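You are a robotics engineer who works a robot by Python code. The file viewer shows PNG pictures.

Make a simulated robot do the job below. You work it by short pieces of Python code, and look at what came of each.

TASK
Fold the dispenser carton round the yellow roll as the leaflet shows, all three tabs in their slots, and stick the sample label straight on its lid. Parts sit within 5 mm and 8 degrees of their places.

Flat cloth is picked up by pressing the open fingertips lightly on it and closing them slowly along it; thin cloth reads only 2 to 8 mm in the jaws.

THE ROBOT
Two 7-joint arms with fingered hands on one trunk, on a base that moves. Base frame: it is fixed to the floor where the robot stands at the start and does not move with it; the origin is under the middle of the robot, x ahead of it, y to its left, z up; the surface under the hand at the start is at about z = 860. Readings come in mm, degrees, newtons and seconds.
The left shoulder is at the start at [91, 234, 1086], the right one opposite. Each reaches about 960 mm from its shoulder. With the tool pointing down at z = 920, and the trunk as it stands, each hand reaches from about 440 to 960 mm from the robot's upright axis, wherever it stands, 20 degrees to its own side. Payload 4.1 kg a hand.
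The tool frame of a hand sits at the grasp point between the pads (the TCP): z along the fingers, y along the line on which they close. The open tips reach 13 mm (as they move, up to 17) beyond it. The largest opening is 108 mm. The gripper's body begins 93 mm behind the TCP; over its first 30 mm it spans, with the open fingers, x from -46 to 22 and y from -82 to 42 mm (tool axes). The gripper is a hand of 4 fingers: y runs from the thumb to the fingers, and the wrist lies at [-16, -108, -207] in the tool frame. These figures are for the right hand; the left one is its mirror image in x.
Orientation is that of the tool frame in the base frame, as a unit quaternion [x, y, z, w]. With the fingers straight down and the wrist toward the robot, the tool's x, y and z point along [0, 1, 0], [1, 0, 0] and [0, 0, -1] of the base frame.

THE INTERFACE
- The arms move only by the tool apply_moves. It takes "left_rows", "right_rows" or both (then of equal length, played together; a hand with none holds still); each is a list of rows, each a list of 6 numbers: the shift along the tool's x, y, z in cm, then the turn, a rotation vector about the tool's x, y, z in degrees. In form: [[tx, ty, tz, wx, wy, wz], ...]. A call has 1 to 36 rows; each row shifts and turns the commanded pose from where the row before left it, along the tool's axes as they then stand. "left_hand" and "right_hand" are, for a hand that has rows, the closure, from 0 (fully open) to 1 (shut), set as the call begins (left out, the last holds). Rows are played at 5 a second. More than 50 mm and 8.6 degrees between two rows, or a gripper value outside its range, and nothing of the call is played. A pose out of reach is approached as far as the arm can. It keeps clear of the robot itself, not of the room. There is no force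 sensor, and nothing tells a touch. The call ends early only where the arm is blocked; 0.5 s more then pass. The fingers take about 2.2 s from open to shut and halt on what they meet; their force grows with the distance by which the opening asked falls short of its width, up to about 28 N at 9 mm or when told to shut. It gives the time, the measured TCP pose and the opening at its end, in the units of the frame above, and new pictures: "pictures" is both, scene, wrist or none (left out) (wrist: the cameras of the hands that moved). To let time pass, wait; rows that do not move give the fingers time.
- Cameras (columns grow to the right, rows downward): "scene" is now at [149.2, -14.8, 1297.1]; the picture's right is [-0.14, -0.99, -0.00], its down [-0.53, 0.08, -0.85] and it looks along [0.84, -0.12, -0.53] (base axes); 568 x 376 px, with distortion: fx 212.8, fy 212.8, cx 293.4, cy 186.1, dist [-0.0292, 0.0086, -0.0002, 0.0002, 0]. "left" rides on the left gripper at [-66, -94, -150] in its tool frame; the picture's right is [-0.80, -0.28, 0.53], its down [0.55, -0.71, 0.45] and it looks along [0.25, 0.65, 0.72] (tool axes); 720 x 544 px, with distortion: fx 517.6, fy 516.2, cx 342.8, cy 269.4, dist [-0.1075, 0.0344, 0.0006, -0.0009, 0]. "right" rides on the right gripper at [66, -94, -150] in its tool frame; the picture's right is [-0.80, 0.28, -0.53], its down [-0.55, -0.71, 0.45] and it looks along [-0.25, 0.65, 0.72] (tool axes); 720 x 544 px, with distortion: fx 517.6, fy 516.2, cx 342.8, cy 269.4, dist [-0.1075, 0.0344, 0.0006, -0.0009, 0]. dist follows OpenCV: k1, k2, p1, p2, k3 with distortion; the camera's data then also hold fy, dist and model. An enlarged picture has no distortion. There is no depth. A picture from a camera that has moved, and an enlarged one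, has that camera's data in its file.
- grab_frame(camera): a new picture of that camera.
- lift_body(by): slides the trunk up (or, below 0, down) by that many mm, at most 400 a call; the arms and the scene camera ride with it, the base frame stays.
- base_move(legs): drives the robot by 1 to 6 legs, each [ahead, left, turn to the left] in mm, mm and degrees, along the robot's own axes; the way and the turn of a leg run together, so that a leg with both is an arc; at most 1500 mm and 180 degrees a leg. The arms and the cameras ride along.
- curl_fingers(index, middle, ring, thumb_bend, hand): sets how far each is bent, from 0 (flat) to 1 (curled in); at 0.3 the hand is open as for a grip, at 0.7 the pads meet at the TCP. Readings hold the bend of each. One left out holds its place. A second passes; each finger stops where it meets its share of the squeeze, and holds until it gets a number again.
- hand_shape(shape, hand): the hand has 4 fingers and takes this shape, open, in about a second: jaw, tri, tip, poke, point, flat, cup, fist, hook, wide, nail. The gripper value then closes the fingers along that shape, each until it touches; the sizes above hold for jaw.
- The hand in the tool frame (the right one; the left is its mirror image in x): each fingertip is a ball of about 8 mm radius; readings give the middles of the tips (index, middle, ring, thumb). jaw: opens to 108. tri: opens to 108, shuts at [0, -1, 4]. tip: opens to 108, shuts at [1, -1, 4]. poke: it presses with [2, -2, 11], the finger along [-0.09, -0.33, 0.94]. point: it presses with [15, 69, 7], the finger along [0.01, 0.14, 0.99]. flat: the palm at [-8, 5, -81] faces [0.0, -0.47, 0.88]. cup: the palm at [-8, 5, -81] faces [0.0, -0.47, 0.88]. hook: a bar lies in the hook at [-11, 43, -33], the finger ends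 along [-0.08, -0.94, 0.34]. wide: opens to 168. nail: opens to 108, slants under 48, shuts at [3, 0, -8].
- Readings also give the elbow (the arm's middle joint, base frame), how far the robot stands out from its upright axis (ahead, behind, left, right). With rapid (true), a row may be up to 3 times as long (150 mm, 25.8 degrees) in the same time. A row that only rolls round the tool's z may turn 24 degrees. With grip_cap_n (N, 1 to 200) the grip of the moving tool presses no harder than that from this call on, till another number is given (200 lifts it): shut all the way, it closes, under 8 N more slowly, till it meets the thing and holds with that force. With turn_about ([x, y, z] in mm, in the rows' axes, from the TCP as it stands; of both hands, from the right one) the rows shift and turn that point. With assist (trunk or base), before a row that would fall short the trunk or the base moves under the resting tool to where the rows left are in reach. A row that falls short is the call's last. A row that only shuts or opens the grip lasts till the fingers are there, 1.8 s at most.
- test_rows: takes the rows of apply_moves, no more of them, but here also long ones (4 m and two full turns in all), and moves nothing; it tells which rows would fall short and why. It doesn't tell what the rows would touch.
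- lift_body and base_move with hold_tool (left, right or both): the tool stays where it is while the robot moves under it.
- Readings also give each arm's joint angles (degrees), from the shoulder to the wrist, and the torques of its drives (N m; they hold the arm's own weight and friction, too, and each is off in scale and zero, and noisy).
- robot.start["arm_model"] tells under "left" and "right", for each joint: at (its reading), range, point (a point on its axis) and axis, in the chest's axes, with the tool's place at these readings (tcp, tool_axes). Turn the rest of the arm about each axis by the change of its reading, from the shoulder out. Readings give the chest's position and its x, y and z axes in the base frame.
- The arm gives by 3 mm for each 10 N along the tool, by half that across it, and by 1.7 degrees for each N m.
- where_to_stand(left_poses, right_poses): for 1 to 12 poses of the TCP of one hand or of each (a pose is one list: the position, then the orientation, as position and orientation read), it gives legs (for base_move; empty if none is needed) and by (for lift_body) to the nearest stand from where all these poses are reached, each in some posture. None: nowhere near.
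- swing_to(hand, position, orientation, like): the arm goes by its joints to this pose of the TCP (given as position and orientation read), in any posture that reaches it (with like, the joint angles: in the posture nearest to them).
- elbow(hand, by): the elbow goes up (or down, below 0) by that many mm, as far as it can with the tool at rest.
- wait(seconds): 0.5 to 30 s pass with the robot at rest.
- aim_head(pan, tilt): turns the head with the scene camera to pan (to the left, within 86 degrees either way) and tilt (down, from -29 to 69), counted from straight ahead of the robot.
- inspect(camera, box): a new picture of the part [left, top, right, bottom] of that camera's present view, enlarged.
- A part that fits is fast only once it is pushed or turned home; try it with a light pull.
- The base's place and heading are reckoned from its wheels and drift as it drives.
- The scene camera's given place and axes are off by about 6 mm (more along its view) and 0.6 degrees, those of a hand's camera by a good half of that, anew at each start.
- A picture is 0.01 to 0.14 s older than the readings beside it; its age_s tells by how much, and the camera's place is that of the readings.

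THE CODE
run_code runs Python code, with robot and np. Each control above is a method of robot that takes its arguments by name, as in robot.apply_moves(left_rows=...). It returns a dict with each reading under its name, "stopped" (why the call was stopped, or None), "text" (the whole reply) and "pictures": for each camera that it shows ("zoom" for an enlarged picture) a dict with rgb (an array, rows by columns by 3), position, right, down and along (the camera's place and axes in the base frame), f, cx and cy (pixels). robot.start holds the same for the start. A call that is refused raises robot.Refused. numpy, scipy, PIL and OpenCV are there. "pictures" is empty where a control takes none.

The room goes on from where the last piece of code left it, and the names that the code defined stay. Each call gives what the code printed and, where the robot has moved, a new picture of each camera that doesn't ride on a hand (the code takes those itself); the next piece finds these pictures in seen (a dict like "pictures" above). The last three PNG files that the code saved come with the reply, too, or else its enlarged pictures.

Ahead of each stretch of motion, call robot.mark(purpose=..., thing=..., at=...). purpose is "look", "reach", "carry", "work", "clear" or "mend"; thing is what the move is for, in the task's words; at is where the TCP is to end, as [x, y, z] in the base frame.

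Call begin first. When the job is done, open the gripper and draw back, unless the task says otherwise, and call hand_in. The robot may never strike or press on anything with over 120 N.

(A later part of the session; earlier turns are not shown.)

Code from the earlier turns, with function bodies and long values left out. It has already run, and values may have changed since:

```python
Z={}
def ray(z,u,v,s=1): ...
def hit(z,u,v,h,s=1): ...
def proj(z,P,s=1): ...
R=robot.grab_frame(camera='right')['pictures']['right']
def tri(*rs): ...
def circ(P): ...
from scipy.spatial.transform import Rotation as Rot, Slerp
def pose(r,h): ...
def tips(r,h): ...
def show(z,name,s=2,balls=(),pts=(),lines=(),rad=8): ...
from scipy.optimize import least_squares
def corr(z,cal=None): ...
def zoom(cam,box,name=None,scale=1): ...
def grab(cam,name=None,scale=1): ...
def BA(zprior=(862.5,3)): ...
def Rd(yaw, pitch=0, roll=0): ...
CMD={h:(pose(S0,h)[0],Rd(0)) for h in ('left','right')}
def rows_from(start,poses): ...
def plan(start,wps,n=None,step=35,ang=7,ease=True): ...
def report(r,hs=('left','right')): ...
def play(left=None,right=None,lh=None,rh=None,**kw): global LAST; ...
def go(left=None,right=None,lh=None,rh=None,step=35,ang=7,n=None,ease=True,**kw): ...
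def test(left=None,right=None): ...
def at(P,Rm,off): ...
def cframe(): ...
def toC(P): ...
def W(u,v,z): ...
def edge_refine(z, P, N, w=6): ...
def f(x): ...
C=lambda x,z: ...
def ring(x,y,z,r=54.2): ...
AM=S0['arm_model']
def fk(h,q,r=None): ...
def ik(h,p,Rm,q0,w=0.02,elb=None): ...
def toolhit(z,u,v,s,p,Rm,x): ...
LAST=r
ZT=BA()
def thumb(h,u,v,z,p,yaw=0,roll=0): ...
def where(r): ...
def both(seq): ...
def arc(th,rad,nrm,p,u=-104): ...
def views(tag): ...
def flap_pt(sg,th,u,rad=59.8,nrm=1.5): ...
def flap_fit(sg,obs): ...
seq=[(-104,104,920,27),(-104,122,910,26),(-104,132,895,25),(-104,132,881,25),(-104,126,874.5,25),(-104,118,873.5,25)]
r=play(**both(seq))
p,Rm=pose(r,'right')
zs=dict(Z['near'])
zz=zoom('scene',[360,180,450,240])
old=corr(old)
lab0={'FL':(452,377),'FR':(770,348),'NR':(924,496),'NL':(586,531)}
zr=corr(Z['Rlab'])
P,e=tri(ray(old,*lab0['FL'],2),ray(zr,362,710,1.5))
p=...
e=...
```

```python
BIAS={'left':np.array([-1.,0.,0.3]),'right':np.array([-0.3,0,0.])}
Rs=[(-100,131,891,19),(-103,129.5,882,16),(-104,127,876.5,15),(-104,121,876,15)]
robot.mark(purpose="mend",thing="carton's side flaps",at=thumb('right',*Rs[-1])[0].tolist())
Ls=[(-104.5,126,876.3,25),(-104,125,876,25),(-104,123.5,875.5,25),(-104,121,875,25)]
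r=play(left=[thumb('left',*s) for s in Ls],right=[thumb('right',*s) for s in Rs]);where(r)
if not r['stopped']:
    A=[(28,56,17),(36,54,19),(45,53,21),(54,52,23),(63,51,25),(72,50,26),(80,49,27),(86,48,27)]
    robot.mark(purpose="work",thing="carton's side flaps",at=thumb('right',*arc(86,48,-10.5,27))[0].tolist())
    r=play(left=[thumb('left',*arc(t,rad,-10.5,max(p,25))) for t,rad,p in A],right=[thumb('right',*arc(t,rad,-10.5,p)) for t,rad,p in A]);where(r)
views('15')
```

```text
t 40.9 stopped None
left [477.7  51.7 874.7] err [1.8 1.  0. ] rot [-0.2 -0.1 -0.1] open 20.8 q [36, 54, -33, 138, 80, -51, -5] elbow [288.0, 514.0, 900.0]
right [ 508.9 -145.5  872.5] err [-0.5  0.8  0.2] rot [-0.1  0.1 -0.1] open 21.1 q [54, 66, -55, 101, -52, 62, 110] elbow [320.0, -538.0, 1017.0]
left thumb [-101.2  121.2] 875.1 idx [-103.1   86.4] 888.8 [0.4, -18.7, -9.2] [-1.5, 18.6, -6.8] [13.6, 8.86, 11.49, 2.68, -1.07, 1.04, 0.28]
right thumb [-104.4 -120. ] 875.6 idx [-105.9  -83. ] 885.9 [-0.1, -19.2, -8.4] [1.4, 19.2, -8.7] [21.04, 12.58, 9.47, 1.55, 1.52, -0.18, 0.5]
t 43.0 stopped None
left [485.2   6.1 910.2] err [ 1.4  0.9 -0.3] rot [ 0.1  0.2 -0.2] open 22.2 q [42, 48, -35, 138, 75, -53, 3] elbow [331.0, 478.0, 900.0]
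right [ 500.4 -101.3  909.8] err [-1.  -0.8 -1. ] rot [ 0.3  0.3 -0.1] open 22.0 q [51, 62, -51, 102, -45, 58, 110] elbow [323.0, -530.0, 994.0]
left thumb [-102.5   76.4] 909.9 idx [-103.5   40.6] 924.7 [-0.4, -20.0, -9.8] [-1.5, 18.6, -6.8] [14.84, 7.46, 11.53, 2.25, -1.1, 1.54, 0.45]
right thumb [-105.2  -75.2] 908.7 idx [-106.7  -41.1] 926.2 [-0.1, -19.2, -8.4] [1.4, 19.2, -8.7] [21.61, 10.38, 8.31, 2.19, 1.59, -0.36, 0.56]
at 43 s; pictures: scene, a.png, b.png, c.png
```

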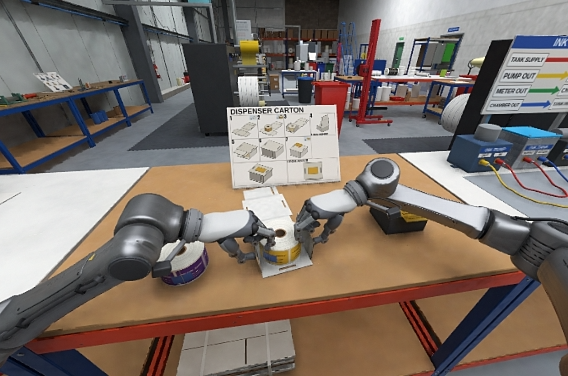

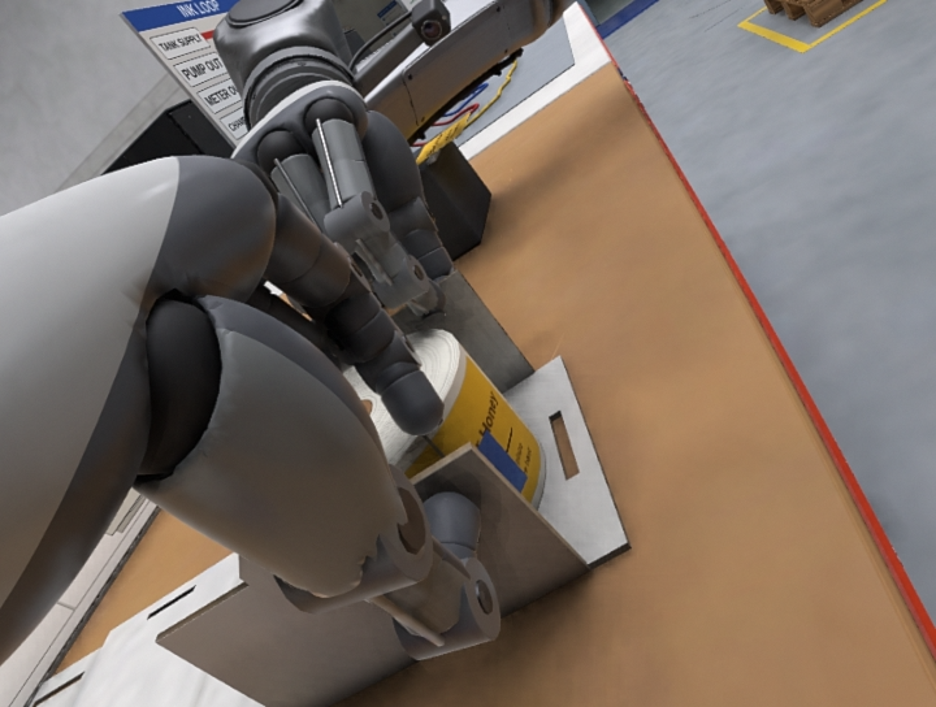

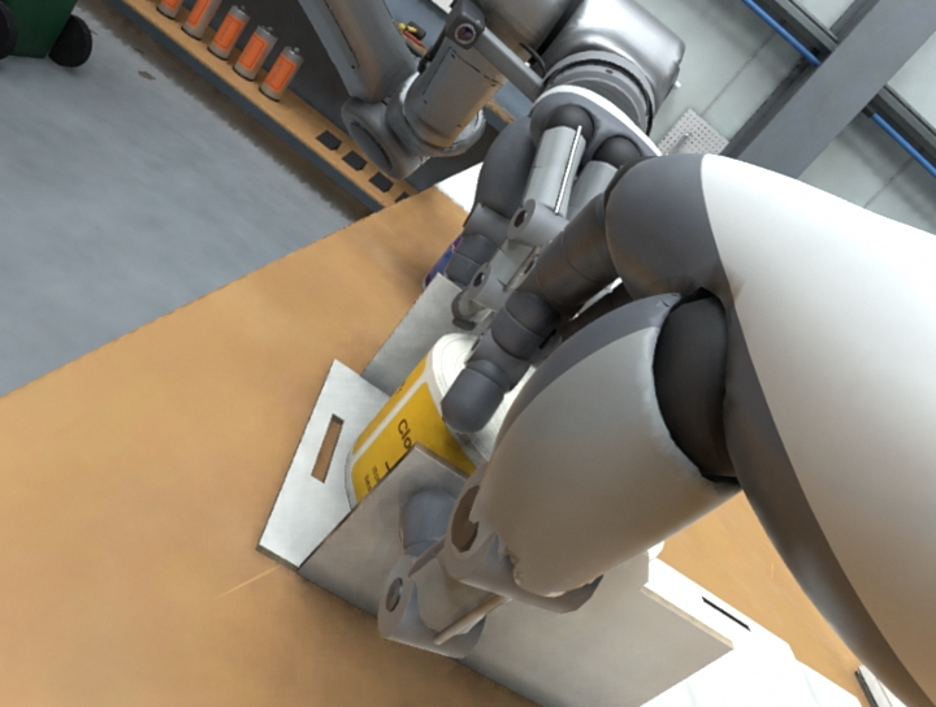

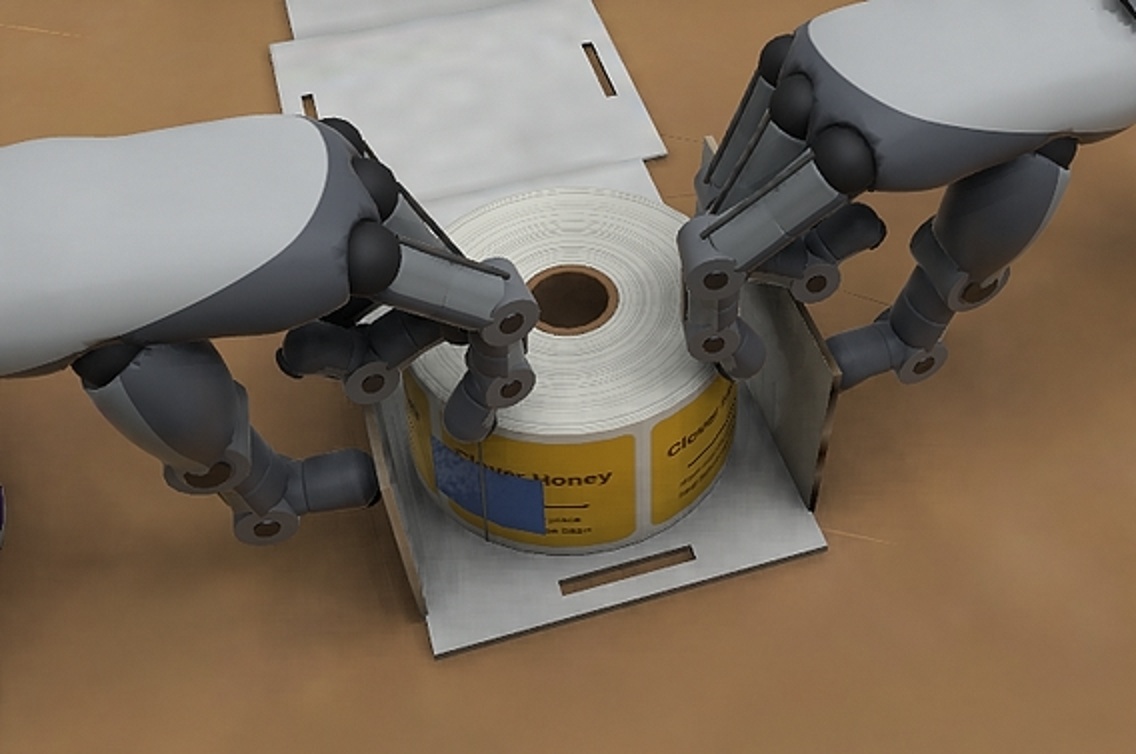

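```python
def flapviews(tag):
    Z['La'+tag]=zoom('left',[310,190,510,470],'a.png',1.5);Z['Ra'+tag]=zoom('right',[180,190,380,470],'b.png',1.5)
    Z['sa'+tag]=zoom('scene',[245,225,320,280],'c.png',2)
flapviews('15')
```

```text
at 43 s; pictures: a.png, b.png, c.png
```

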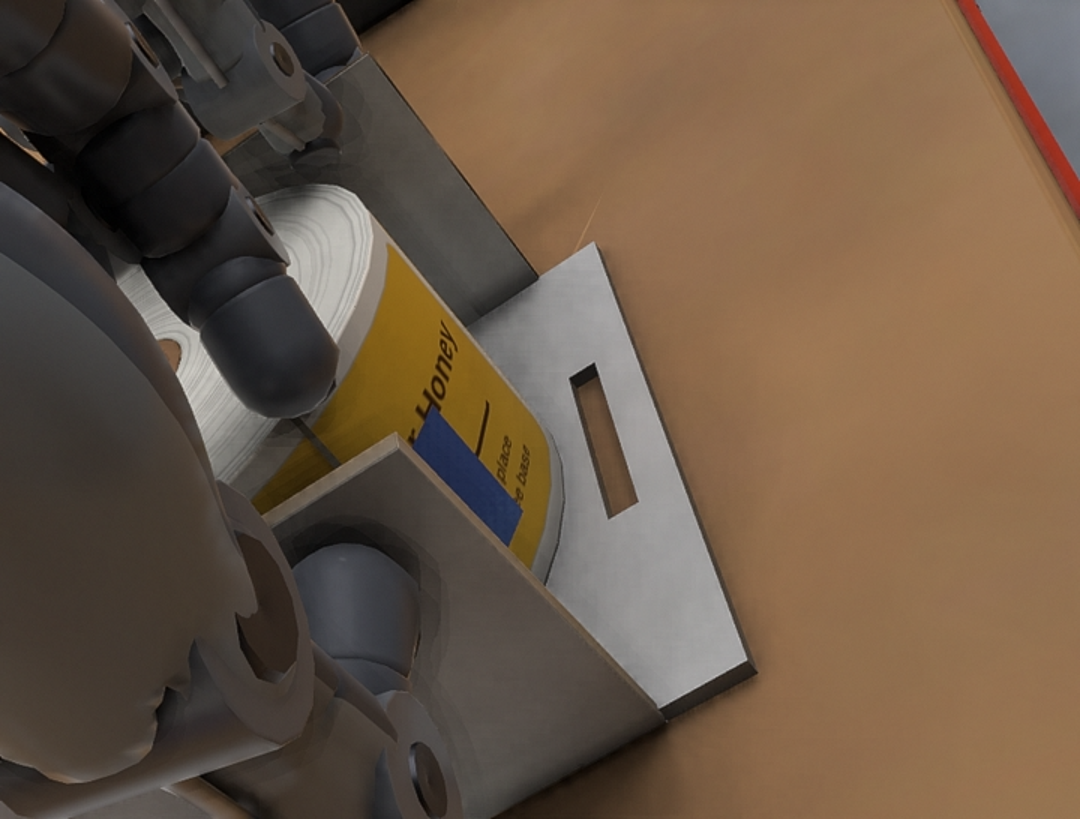

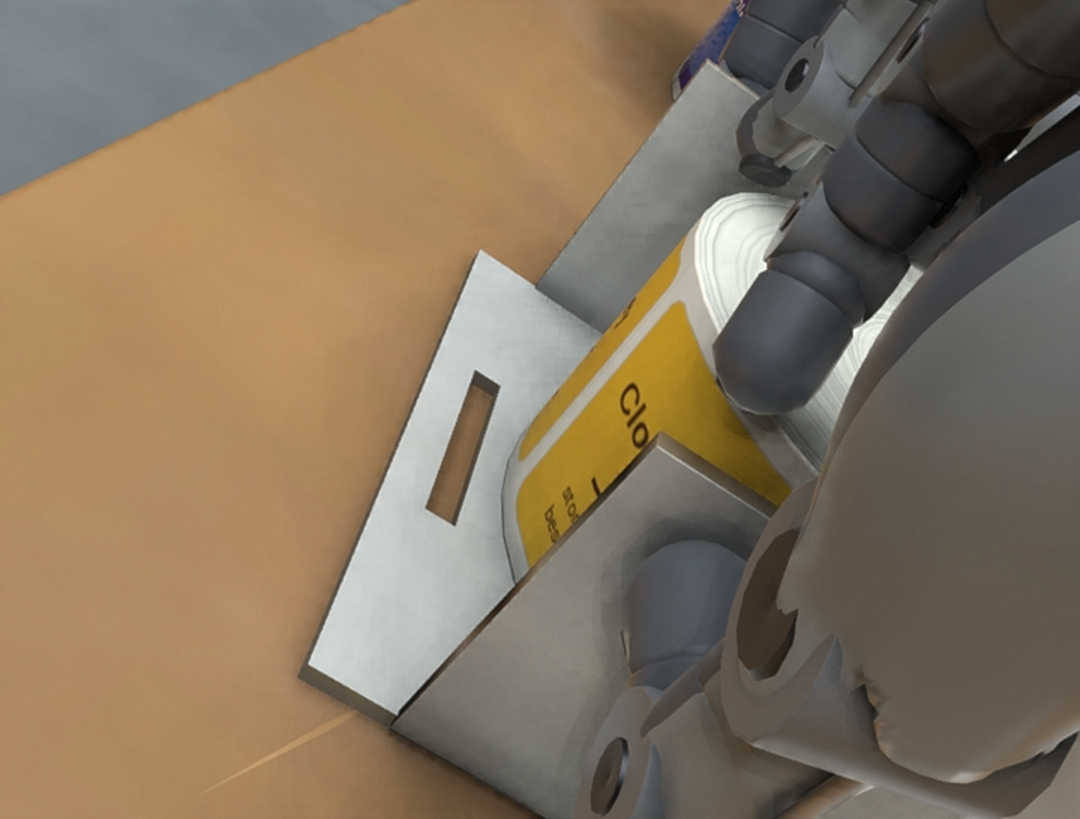

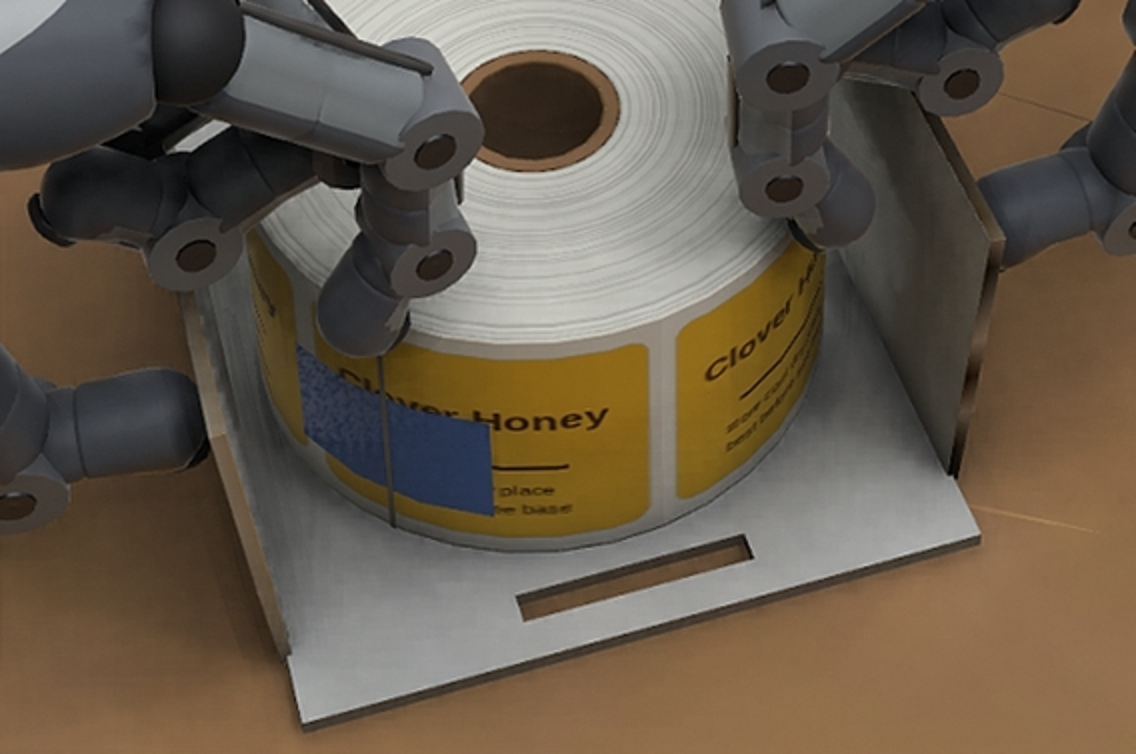

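```python
MOD={'baseFL':(-132.2,61),'baseFR':(-132.2,-61),'s1':(-119.2,21),'s2':(-119.2,-21),'s3':(-124.7,-21),'s4':(-124.7,21),'lidNL':(60.3,71.8),'lidNR':(60.3,-71.8),'lidFL':(184.3,71.8),'lidFR':(184.3,-71.8),'frFL':(243.5,60.8),'frFR':(243.5,-60.8),'baseBL':(0,61),'baseBR':(0,-61)}
def local(z,s,ref):
    # shift the camera (in the table's plane, and a turn) so that the carton's known points fit; returns the camera in the frame O,TH
    z=corr(z)
    def mv(x):
        Q=Rot.from_euler('z',x[2],degrees=True).as_matrix();c=W(-60,0,0);o=dict(z)
        o['position']=c+Q@(z['position']-c)+[x[0],x[1],x[3]]
        for k in('right','down','along'):o[k]=Q@z[k]
        return o
    f=lambda x:np.r_[np.concatenate([(toC(hit(mv(x),*p,ZT,s))-MOD[k])/0.3 for k,p in ref.items()]),x[2]/3,x[3]/0.7]
    sol=least_squares(f,[0,0,0,0]);print('  shift of carton',-sol.x.round(2),'rms',(sol.fun[:-2]**2).mean().round(2)**.5*.3);return mv(sol.x)
def C3(P): return np.r_[toC(P),P[2]]
def onplane(z,uv,s,ax,val):
    o,d=ray(z,*uv,s);a=C3(o);b=C3(o+d)-a;return a+b*(val-a[ax])/b[ax]
zl=local(Z['La15'],1.5,{'baseFL':(748,659),'baseFR':(594,241),'s2':(570,377),'s3':(594,362),'s4':(638,502),'s1':(609,519)})
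zr=local(Z['Ra15'],1.5,{'baseFL':(480,250),'baseFR':(307,663),'s1':(500,386),'s4':(476,370),'s3':(425,509),'s2':(456,526)})
zs=local(Z['sa15'],2,{'baseFL':(301,723),'baseFR':(982,535),'s1':(515,596),'s2':(745,534),'s3':(754,559),'s4':(524,622)})
print('L in',*[f(x) for f,x in zip((C3,list),tri(ray(zl,396,432,1.5),ray(zr,706,64,1.5),ray(zs,226,434,2)))])
print('L out',*[f(x) for f,x in zip((C3,list),tri(ray(zl,400,446,1.5),ray(zs,211,437,2)))])
print('R in',*[f(x) for f,x in zip((C3,list),tri(ray(zl,366,55,1.5),ray(zr,661,433,1.5),ray(zs,990,240,2)))])
print('R out',*[f(x) for f,x in zip((C3,list),tri(ray(zr,657,446,1.5),ray(zs,1004,237,2)))])
print('bottom',onplane(zl,(666,719),1.5,0,-119),onplane(zr,(390,727),1.5,0,-119),onplane(zl,(757,673),1.5,0,-132.2),onplane(zr,(298,677),1.5,0,-132.2))
```

```text
shift of carton [-0.1 -0.2 -0.5 -1.1] rms 0.12369316876852982
  shift of carton [-1.8  1.  -0.6 -1.7] rms 0.19899748742132398
  shift of carton [-0.7 -0.6 -0.6 -0.1] rms 0.06
L in [-118.7   66.2  922.7] [0.4, 0.2, 0.2]
L out [-118.8   68.7  922.7] [0.0, 0.0]
R in [-118.3  -64.7  923.1] [0.1, 0.1, 0.0]
R out [-118.5  -67.3  922.9] [0.2, 0.2]
bottom [-119.    62.3  863.6] [-119.   -62.9  864.1] [-132.2   61.6  862.5] [-132.2  -61.2  862.2]
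at 43 s; pictures: none, as the robot has not moved
```

```python
BIAS={'left':np.array([1.4,0.3,0.]),'right':np.array([-0.9,0,-0.5])}
Ls=[(-105,71.5,911,28),(-106,68,911.5,29),(-106,65.8,911.5,29)];Rs=[(-105.5,71.5,911,27.5),(-106,68,911.5,28),(-106,66,911.5,28)]
robot.mark(purpose="work",thing="carton's side flaps",at=thumb('right',*Rs[-1])[0].tolist())
r=play(left=[thumb('left',*s) for s in Ls],right=[thumb('right',*s) for s in Rs]);where(r)
flapviews('16')
```

```text
t 44.0 stopped None
left [480.3  -3.6 912.7] err [-0.7  0.7 -0.2] rot [-0.3  0.  -0. ] open 20.5 q [41, 46, -35, 138, 73, -52, 3] elbow [329.0, 472.0, 893.0]
right [497.9 -93.4 912.9] err [-0.6 -1.2 -0.2] rot [ 0.1  0.1 -0.1] open 22.2 q [51, 62, -51, 103, -44, 57, 110] elbow [326.0, -524.0, 988.0]
left thumb [-108.7   66.8] 911.7 idx [-110.    32.5] 927.7 [-0.2, -19.1, -9.6] [-1.5, 18.6, -6.8] [15.48, 7.43, 12.13, 2.23, -1.05, 1.42, 0.35]
right thumb [-106.3  -67. ] 911.3 idx [-107.9  -33.2] 929.6 [-0.1, -19.2, -8.4] [1.4, 19.2, -8.7] [21.11, 10.77, 8.47, 2.98, 1.71, -0.25, 0.54]
at 44 s; pictures: scene, a.png, b.png, c.png
```

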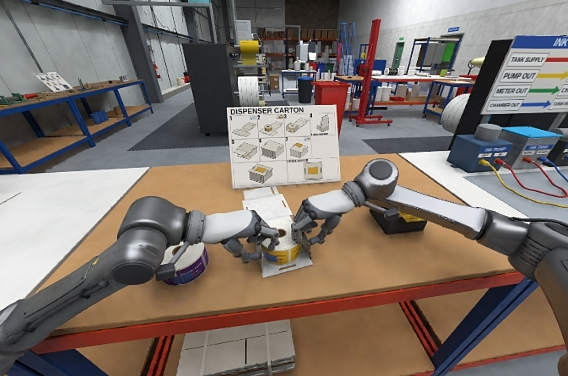

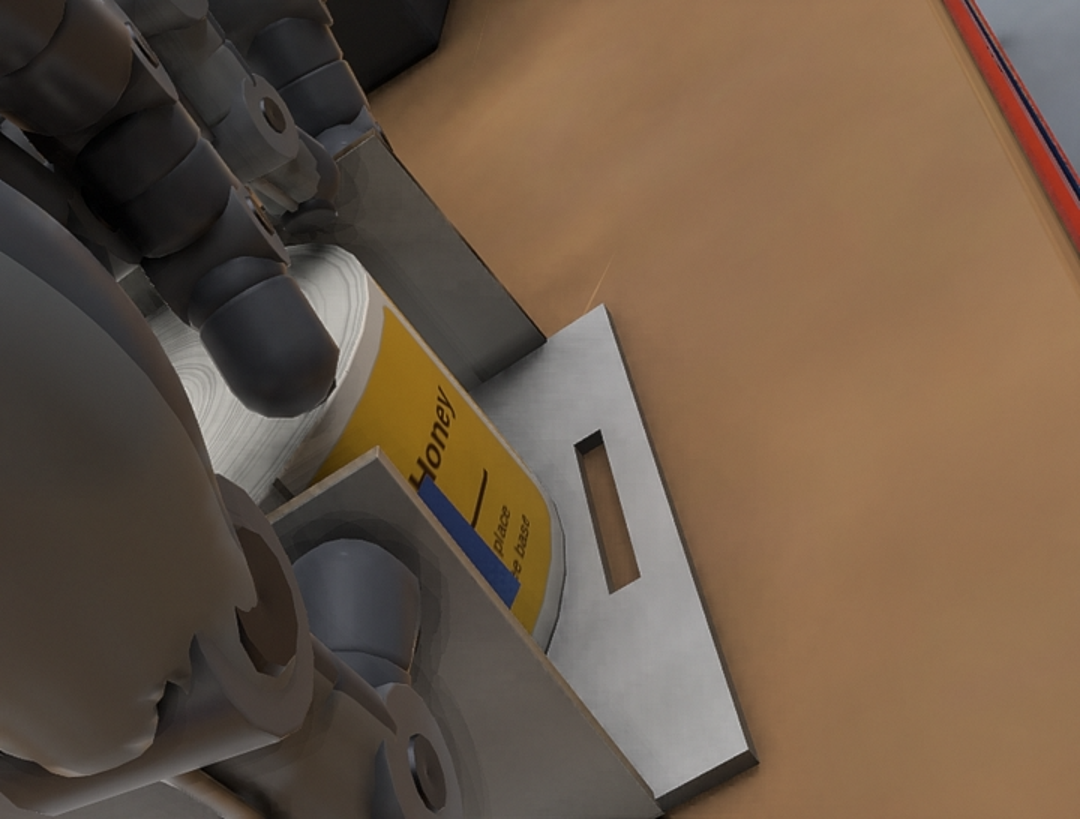

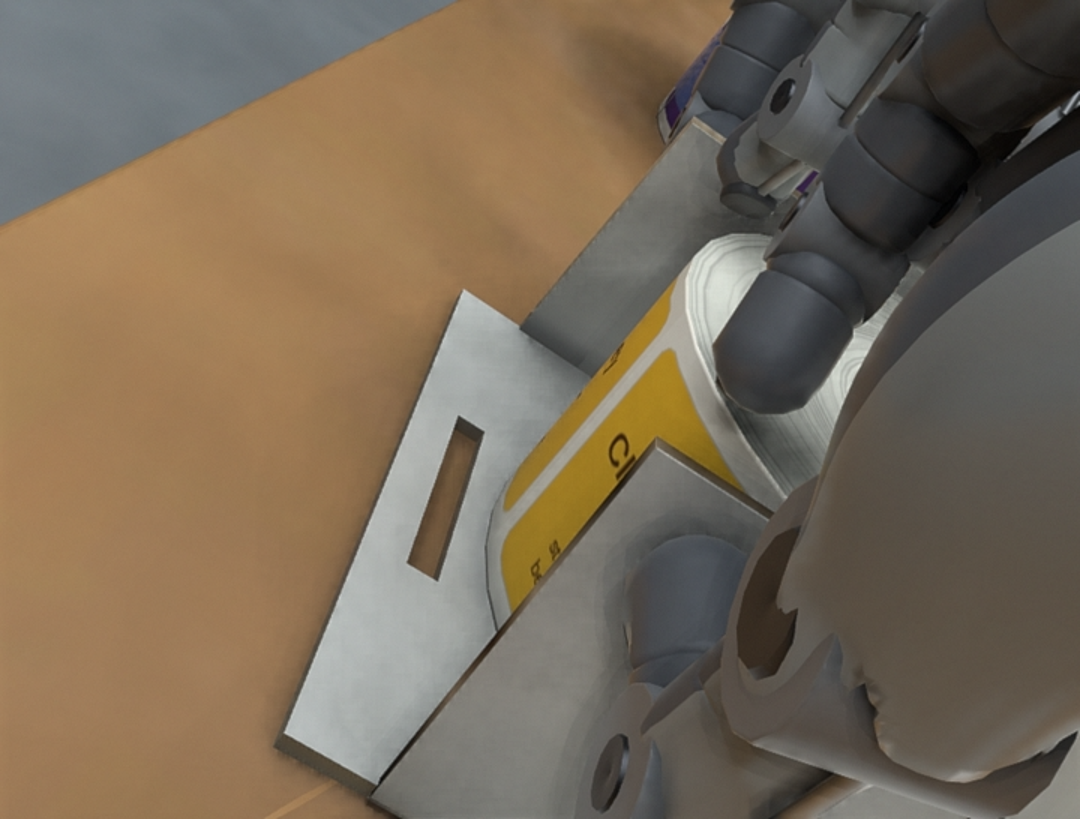

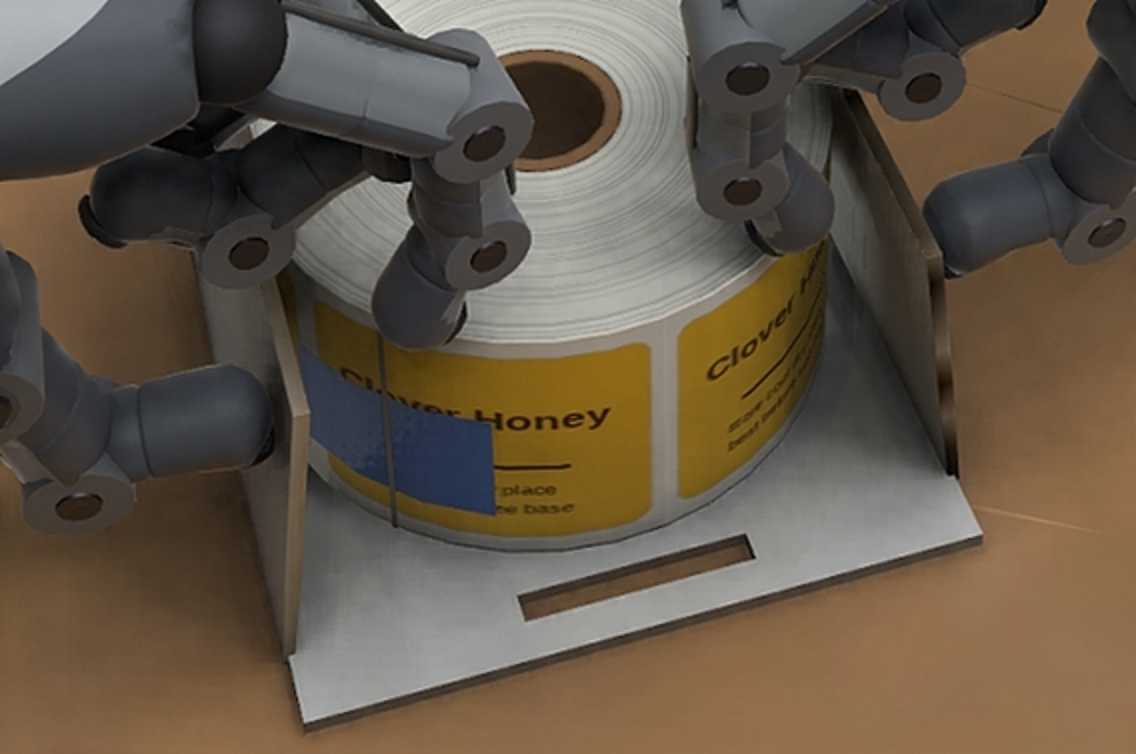

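```python
zs=local(Z['sa16'],2,{'baseFL':(303,723),'baseFR':(984,535),'s1':(517,596),'s2':(747,534),'s3':(756,559),'s4':(526,622)})
for k,p in {'Lin':(309,414),'Lout':(293,417),'Rin':(927,257),'Rout':(941,254)}.items(): print(k,onplane(zs,p,2,0,-118.6))
zsl=zs
Ls=[(-104,72,911,27),(-104,80,909,25),(-104,86,907,24)]
robot.mark(purpose="clear",thing="carton's side flaps",at=thumb('right',*Ls[-1])[0].tolist())
r=play(left=[thumb('left',*s) for s in Ls],right=[thumb('right',*s) for s in Ls]);where(r)
flapviews('17')
```

```text
shift of carton [-0.7 -1.  -0.6 -0.1] rms 0.06
Lin [-118.6   53.3  922.2]
Lout [-118.6   55.9  922.4]
Rin [-118.6  -52.7  923.2]
Rout [-118.6  -55.3  923.1]
t 45.6 stopped None
left [480.9  16.  906.4] err [ 1.4  0.1 -0.2] rot [ 0.1 -0.1 -0.1] open 20.1 q [43, 49, -36, 138, 76, -55, 4] elbow [330.0, 484.0, 909.0]
right [ 504.2 -110.9  906.8] err [ 0.3  0.6 -0.3] rot [0.  0.1 0. ] open 22.2 q [53, 63, -52, 102, -46, 59, 110] elbow [325.0, -530.0, 1002.0]
left thumb [-104.9   84.8] 906.1 idx [-106.    50.3] 920.1 [-0.3, -18.6, -7.9] [-1.5, 18.6, -6.8] [14.24, 8.09, 10.54, 1.36, -1.06, 1.24, 0.29]
right thumb [-102.8  -86.4] 907.2 idx [-104.6  -50.4] 922.6 [-0.4, -19.9, -9.3] [1.4, 19.2, -8.7] [21.94, 11.05, 8.91, 1.52, 1.56, -0.21, 0.42]
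at 46 s; pictures: scene, a.png, b.png, c.png
```

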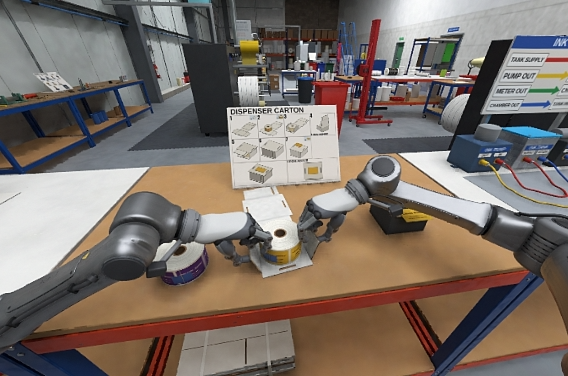

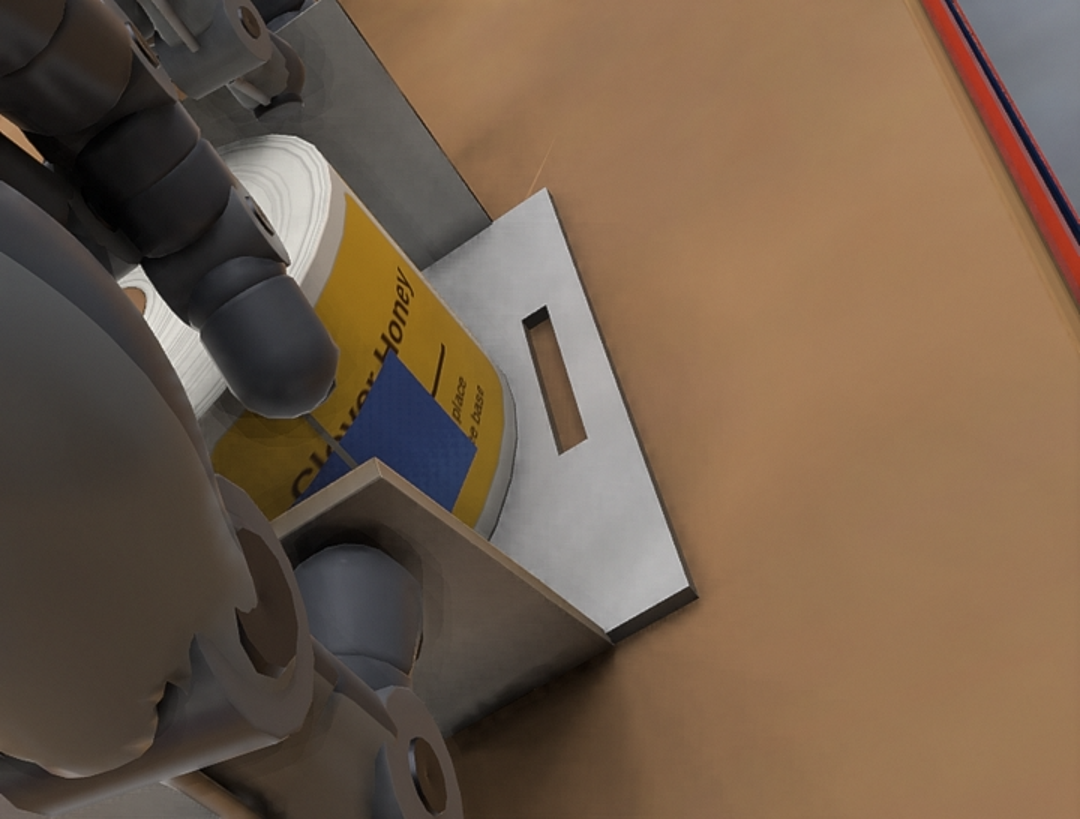

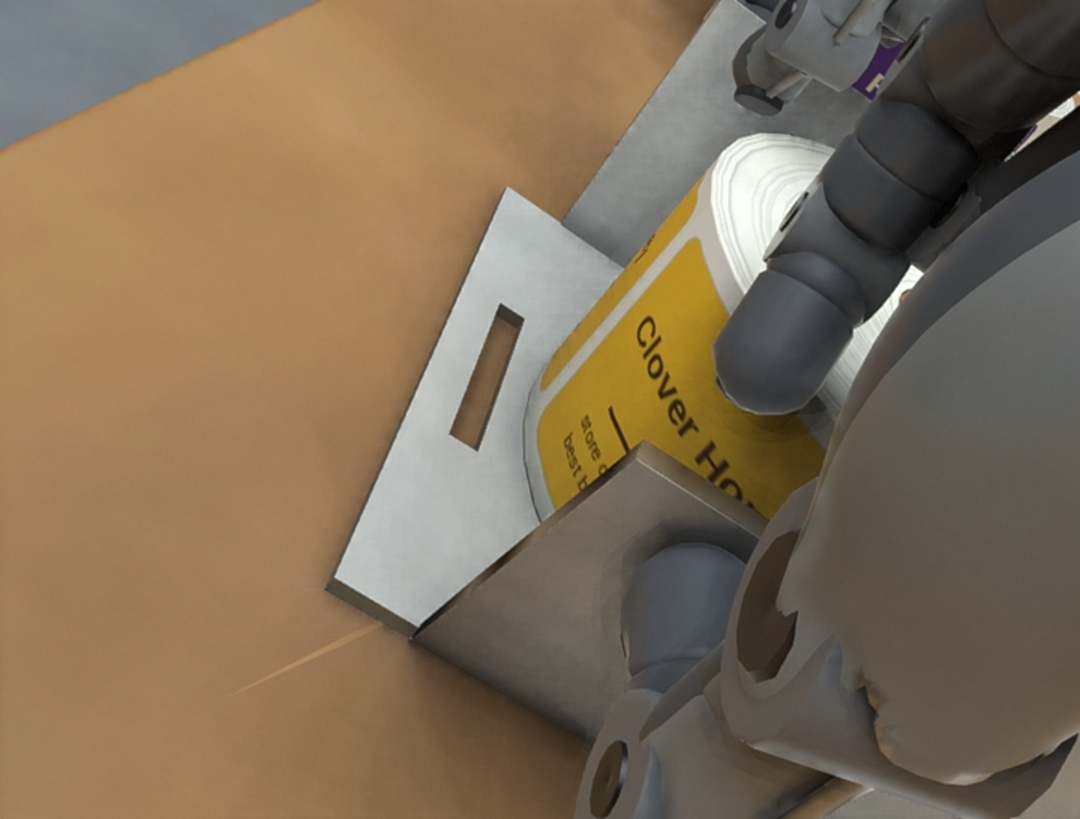

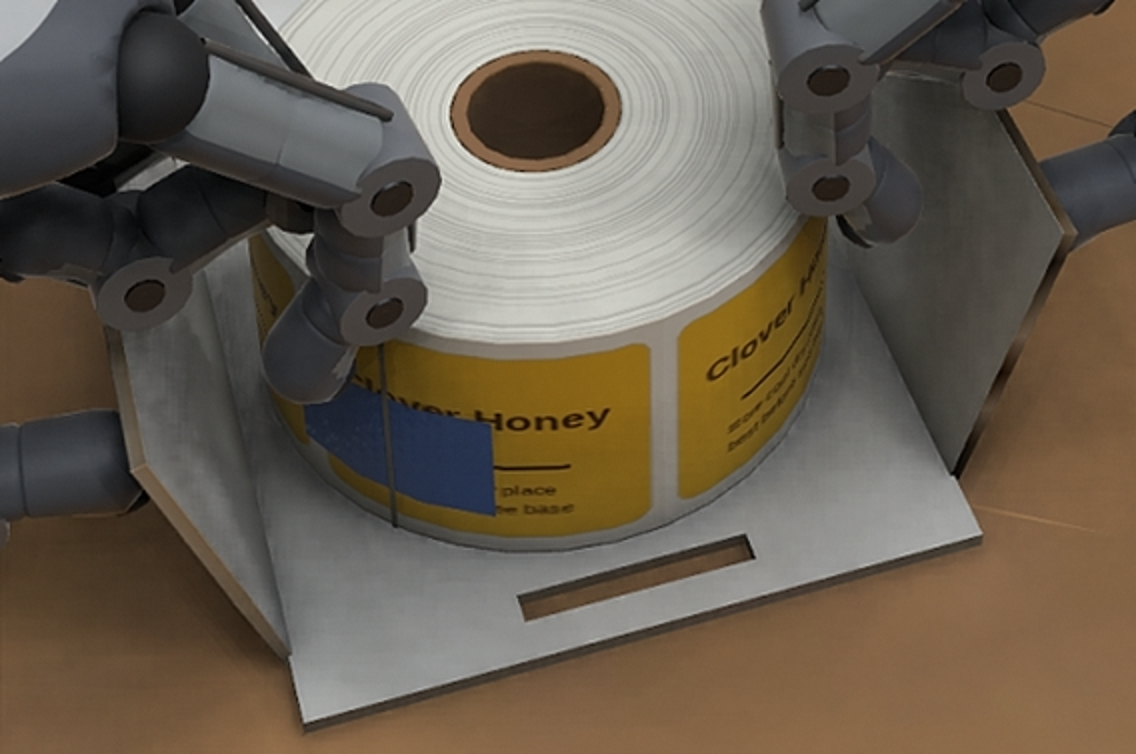

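```python
def armpts(h,q,r=None):
    p,Rm,P=fk(h,q,r);r=r or LAST;m=AM[h];Q=np.eye(3);ax=[]
    for i in range(7):
        a=np.array(m['axis'][i]);a/=np.linalg.norm(a);ax.append(np.array(r['chest axes']).T@Q@a);Q=Q@Rot.from_rotvec(a*np.radians(q[i]-m['at'][i])).as_matrix()
    E=P[4]+ax[4]*((P[5]-P[4])@ax[4]);a=(E-P[5])/np.linalg.norm(E-P[5])
    e1=np.cross(a,[1,0,0.]);e1/=np.linalg.norm(e1);e2=np.cross(a,e1);t=np.linspace(0,2*np.pi,24)
    S={}
    S['housing']=[(c+46*(np.cos(x)*e1+np.sin(x)*e2),0) for c in (P[5]-42*a,P[5],E,E+28*a) for x in t]
    S['forearm']=[(P[4]+(E-P[4])*s,40) for s in np.linspace(0,.9,10)]
    S['elbow']=[(P[3],62),((P[3]+P[4])/2,55)]
    sx=1 if h=='right' else -1
    S['cam']=[(p+Rm@[66*sx,-94,-150],24)]
    S['hand']=[(p+Rm@np.array([x*sx,y,z]),0) for x in(-46,22) for y,z in((-75,-110),(40,-93),(-100,-140))]
    return S
def dbox(P,lo,hi): d=np.maximum(np.array(lo)-P,P-np.array(hi));return np.linalg.norm(np.maximum(d,0))+min(d.max(),0)
def dcyl(P,c,rr,top): d=np.array([np.linalg.norm(P[:2]-c)-rr,P[2]-top]);return np.linalg.norm(np.maximum(d,0))+min(d.max(),0)
OB={'disp':lambda P:dbox(P,[529,-455,800],[647,-339,937]),'label':lambda P:dbox(P,[506,-436,935],[556,-359,938]),'table':lambda P:dbox(P,[395,-1500,800],[1100,1500,862]),
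    'purple':lambda P:dcyl(P,np.array([516,193]),55,915),'leaflet':lambda P:dbox(P,[845+max(0,P[2]-862)*0.25,-180,800],[1000,112,1075])}
def clear(h,q,r=None):
    S=armpts(h,q,r);L=sorted((round(min(f(P)-rr for P,rr in S[k])),k,o) for k in S for o,f in OB.items());return L[:2]
def chk(h,poses,lift=0,elb=None,q=None,pr=True):
    global LAST
    keep=LAST;LAST=dict(keep);LAST['chest position']=np.array(keep['chest position'])+[0,0,lift]
    q=np.array(keep[h+'_joint angles']) if q is None else q
    for p,Rm in poses:
        q,e,el=ik(h,p,Rm,q,elb=elb)
        if pr: print(h,np.round(p),np.round(q),round(e,1),'elb',round(el[2]),clear(h,q))
    LAST=keep;return q
chk('right',[thumb('right',*s) for s in [(-104,124,868.8,12),(-104,132,895,25),(-104,132,881,25)]])
PP=[(50,66,869,12),(35,66,905,25),(-22,110,900,25),(-22,71,914,32)]
for lift,elb in ((0,None),(0,1120),(130,None),(130,1180)):
    print(lift,elb);chk('right',[thumb('right',*s) for s in PP],lift,elb)
for lift in (0,130): chk('left',[thumb('left',*s) for s in PP],lift)
```

```text
right [ 511. -149.  864.] [ 56.  65. -57. 100. -54.  63. 111.] 0.0 elb 1021 [(13, 'housing', 'disp'), (22, 'housing', 'label')]
right [ 512. -157.  895.] [ 48.  66. -50.  98. -42.  64. 103.] 0.0 elb 996 [(-3, 'housing', 'disp'), (1, 'housing', 'label')]
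right [ 512. -157.  881.] [ 47.  65. -50.  97. -43.  64. 102.] 0.0 elb 989 [(-15, 'housing', 'disp'), (-10, 'forearm', 'label')]
0 None
right [652. -66. 865.] [ 69.  44. -64.  66. -52.  70. 104.] 0.0 elb 1017 [(24, 'elbow', 'label'), (27, 'forearm', 'disp')]
right [637. -68. 905.] [ 64.  46. -56.  69. -44.  70. 102.] 0.0 elb 996 [(11, 'forearm', 'label'), (12, 'forearm', 'disp')]
right [ 589. -121.  900.] [ 57.  55. -53.  81. -44.  69. 102.] 0.0 elb 992 [(7, 'forearm', 'label'), (8, 'forearm', 'disp')]
right [582. -83. 917.] [ 56.  52. -51.  83. -41.  65. 103.] 0.0 elb 973 [(-9, 'forearm', 'label'), (-7, 'forearm', 'disp')]
0 1120
right [652. -66. 865.] [  88.   49. -102.   72.  -18.   56.   87.] 0.0 elb 1120 [(59, 'forearm', 'disp'), (72, 'housing', 'disp')]
right [637. -68. 905.] [  86.   54. -101.   77.   -5.   56.   78.] 0.0 elb 1120 [(40, 'forearm', 'disp'), (53, 'housing', 'disp')]
right [ 589. -121.  900.] [ 82.  64. -98.  88.  -9.  55.  78.] 0.0 elb 1120 [(18, 'forearm', 'disp'), (21, 'housing', 'disp')]
right [582. -83. 917.] [ 83.  63. -99.  92.   0.  52.  72.] 0.0 elb 1120 [(14, 'forearm', 'disp'), (15, 'housing', 'disp')]
130 None
right [652. -66. 865.] [ 61.  38. -66.  59. -54.  66.  94.] 0.0 elb 1079 [(50, 'forearm', 'disp'), (60, 'forearm', 'label')]
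right [637. -68. 905.] [ 56.  40. -59.  63. -46.  68.  90.] 0.0 elb 1060 [(31, 'forearm', 'disp'), (40, 'forearm', 'label')]
right [ 589. -121.  900.] [ 49.  49. -56.  75. -46.  66.  90.] 0.0 elb 1057 [(12, 'forearm', 'disp'), (14, 'housing', 'disp')]
right [582. -83. 917.] [ 47.  46. -54.  76. -43.  64.  90.] 0.0 elb 1039 [(6, 'forearm', 'disp'), (12, 'forearm', 'label')]
130 1180
right [652. -66. 865.] [  79.   42. -107.   66.  -13.   50.   75.] 0.0 elb 1180 [(67, 'forearm', 'disp'), (80, 'housing', 'disp')]
right [637. -68. 905.] [  77.   47. -105.   72.   -1.   54.   65.] 0.0 elb 1180 [(45, 'forearm', 'disp'), (58, 'housing', 'disp')]
right [ 589. -121.  900.] [  72.   57. -101.   82.   -7.   52.   65.] 0.0 elb 1180 [(10, 'housing', 'disp'), (26, 'forearm', 'disp')]
right [582. -83. 917.] [  73.   56. -103.   86.    3.   50.   59.] 0.0 elb 1180 [(11, 'housing', 'disp'), (23, 'forearm', 'disp')]
left [635.  23. 864.] [ 57.  40. -41. 105.  86. -65. -17.] 0.0 elb 944 [(20, 'elbow', 'table'), (51, 'forearm', 'purple')]
left [620.  20. 905.] [ 51.  41. -33. 110.  90. -58. -19.] 0.0 elb 922 [(0, 'elbow', 'table'), (59, 'forearm', 'purple')]
left [556.  54. 900.] [ 43.  48. -30. 123.  89. -57. -14.] 0.0 elb 911 [(16, 'elbow', 'table'), (50, 'forearm', 'table')]
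left [563.  15. 917.] [ 43.  43. -30. 122.  87. -53. -14.] 0.0 elb 892 [(-2, 'elbow', 'table'), (35, 'forearm', 'table')]
left [635.  23. 864.] [ 48.  36. -47.  99.  81. -57. -27.] 0.0 elb 1013 [(54, 'cam', 'purple'), (71, 'hand', 'purple')]
left [620.  20. 905.] [ 42.  38. -39. 104.  87. -51. -31.] 0.0 elb 995 [(62, 'cam', 'purple'), (68, 'hand', 'purple')]
left [556.  54. 900.] [ 34.  45. -37. 117.  85. -50. -27.] 0.0 elb 986 [(53, 'hand', 'purple'), (57, 'cam', 'purple')]
left [563.  15. 917.] [ 34.  41. -37. 116.  86. -46. -29.] 0.0 elb 969 [(55, 'cam', 'purple'), (55, 'hand', 'purple')]
at 46 s; pictures: none, as the robot has not moved
```

```python
Z['lf2']=zoom('scene',[258,178,284,196],'a.png',2)
z=corr(Z['Rleaf']);print([hit(z,*p,863,1.5) for p in [(191,361),(825,786),(500,564)]]);z=corr(Z['L1a']);print(hit(z,19,541,861.8,1.5),hit(z,18,528,866,1.5))
zl=corr(Z['s1full']);print(tri(ray(zl,672,209,2),ray(corr(dict(R,cam='right')),414,27,1)))
PP=[(50,66,869,12),(35,66,905,20),(-22,110,905,22),(-22,71,912,26)]
for lift,elb in ((110,1100),(110,1140),(60,1100)):
    print(lift,elb);chk('right',[thumb('right',*s) for s in PP],lift,elb)
print('other family');chk('right',[thumb('right',*s) for s in PP],110,None,q=np.array([44.,45,-35,110,100,-60,-30]))
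```

```text
[array([845.9, -47.6, 863. ]), array([ 844.4, -310.7,  863. ]), array([ 846.8, -167.2,  863. ])]
[849.6 107.1 861.8] [847.8 106.9 866. ]
(array([ 990.1, -311.2, 1126.4]), [0.7, 0.7])
110 1100
right [652. -66. 865.] [ 67.  42. -78.  62. -42.  61.  91.] 0.0 elb 1100 [(55, 'forearm', 'disp'), (71, 'forearm', 'label')]
right [637. -68. 904.] [ 65.  46. -75.  68. -37.  61.  89.] 0.0 elb 1100 [(53, 'forearm', 'disp'), (64, 'housing', 'disp')]
right [ 589. -121.  904.] [ 59.  55. -72.  79. -36.  60.  88.] 0.0 elb 1100 [(29, 'forearm', 'disp'), (30, 'housing', 'disp')]
right [582. -83. 913.] [ 60.  54. -75.  82. -31.  55.  86.] 0.0 elb 1100 [(30, 'forearm', 'disp'), (42, 'housing', 'disp')]
110 1140
right [652. -66. 865.] [ 74.  43. -94.  65. -27.  55.  84.] 0.0 elb 1140 [(62, 'forearm', 'disp'), (73, 'housing', 'disp')]
right [637. -68. 904.] [ 72.  48. -89.  70. -22.  56.  82.] 0.0 elb 1140 [(58, 'forearm', 'disp'), (70, 'housing', 'disp')]
right [ 589. -121.  904.] [ 66.  58. -86.  82. -24.  55.  80.] 0.0 elb 1140 [(33, 'forearm', 'disp'), (33, 'housing', 'disp')]
right [582. -83. 913.] [ 68.  56. -88.  85. -18.  50.  78.] 0.0 elb 1140 [(33, 'forearm', 'disp'), (40, 'housing', 'disp')]
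60 1100
right [652. -66. 865.] [ 74.  45. -86.  67. -34.  59.  92.] 0.0 elb 1100 [(55, 'forearm', 'disp'), (71, 'housing', 'disp')]
right [637. -68. 904.] [ 72.  49. -82.  72. -29.  59.  90.] 0.0 elb 1100 [(53, 'forearm', 'disp'), (64, 'housing', 'disp')]
right [ 589. -121.  904.] [ 67.  60. -79.  83. -29.  58.  88.] 0.0 elb 1100 [(30, 'forearm', 'disp'), (30, 'housing', 'disp')]
right [582. -83. 913.] [ 68.  58. -81.  86. -24.  53.  86.] 0.0 elb 1100 [(30, 'forearm', 'disp'), (42, 'housing', 'disp')]
other family
right [652. -66. 865.] [ 54.  35. -41.  83. 101. -75. -56.] 0.0 elb 1025 [(53, 'elbow', 'label'), (60, 'forearm', 'label')]
right [637. -68. 904.] [ 52.  37. -36.  87. 107. -75. -56.] 0.0 elb 1022 [(61, 'elbow', 'label'), (63, 'forearm', 'label')]
right [ 589. -121.  904.] [ 43.  46. -31.  98. 112. -74. -56.] 0.0 elb 1011 [(66, 'housing', 'disp'), (73, 'cam', 'disp')]
right [582. -83. 913.] [ 43.  43. -31.  99. 112. -71. -55.] 0.0 elb 1000 [(65, 'forearm', 'label'), (74, 'housing', 'disp')]
at 46 s; pictures: a.png
```

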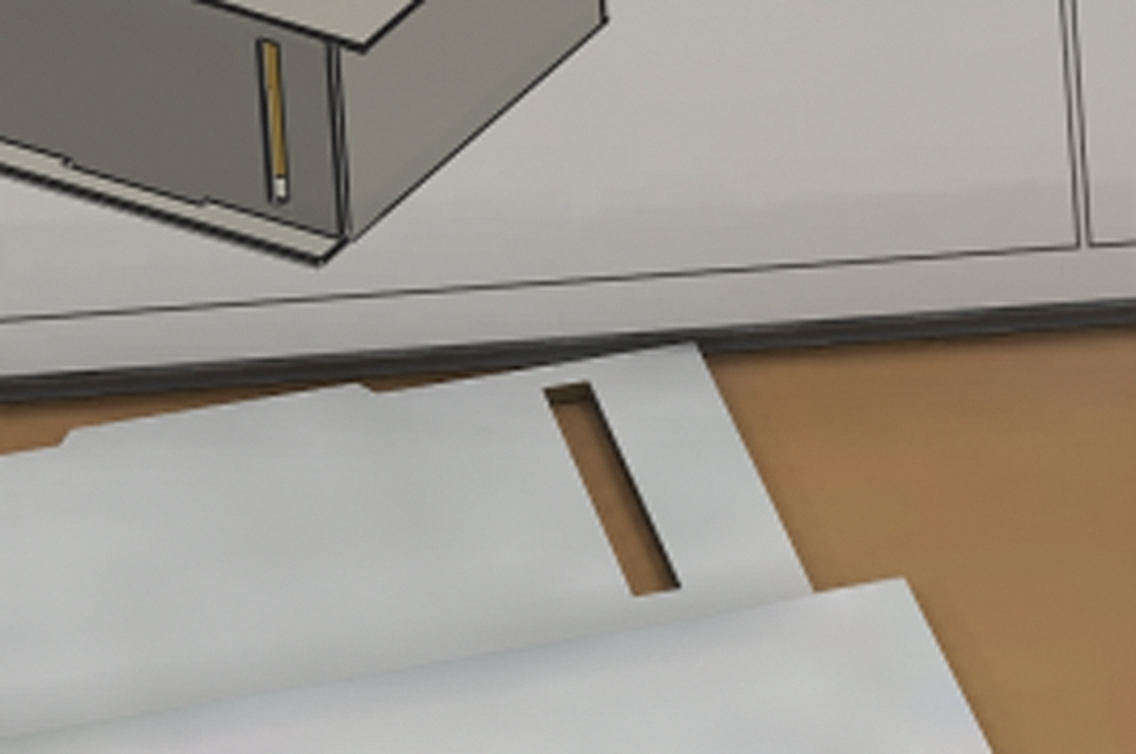

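```python
robot.mark(purpose="reach",thing="carton's back panel",at=thumb('right',45,74,872,12)[0].tolist())
r=robot.lift_body(by=110,hold_tool="both");LAST=r;report(r);print(r['chest position'],r['robot x, y, heading'])
print(clear('right',r['right_joint angles']),clear('left',r['left_joint angles']))
```

```text
t 48.0 stopped None
left [481.1  15.9 906. ] err [ 1.6  0.  -0.6] rot [ 0.  -0.1 -0.2] open 22.4 q [32, 46, -42, 134, 68, -50, -8] elbow [286.0, 481.0, 961.0]
right [ 504.  -111.4  906.6] err [ 0.1  0.1 -0.5] rot [0.  0.1 0. ] open 22.2 q [44, 58, -55, 97, -50, 57, 100] elbow [309.0, -523.0, 1053.0]
[5.0, -0.4, 1176.5] [2.4, 2.2, -0.2]
[(24, 'forearm', 'disp'), (26, 'housing', 'disp')] [(64, 'hand', 'purple'), (82, 'elbow', 'table')]
at 48 s; pictures: scene
```

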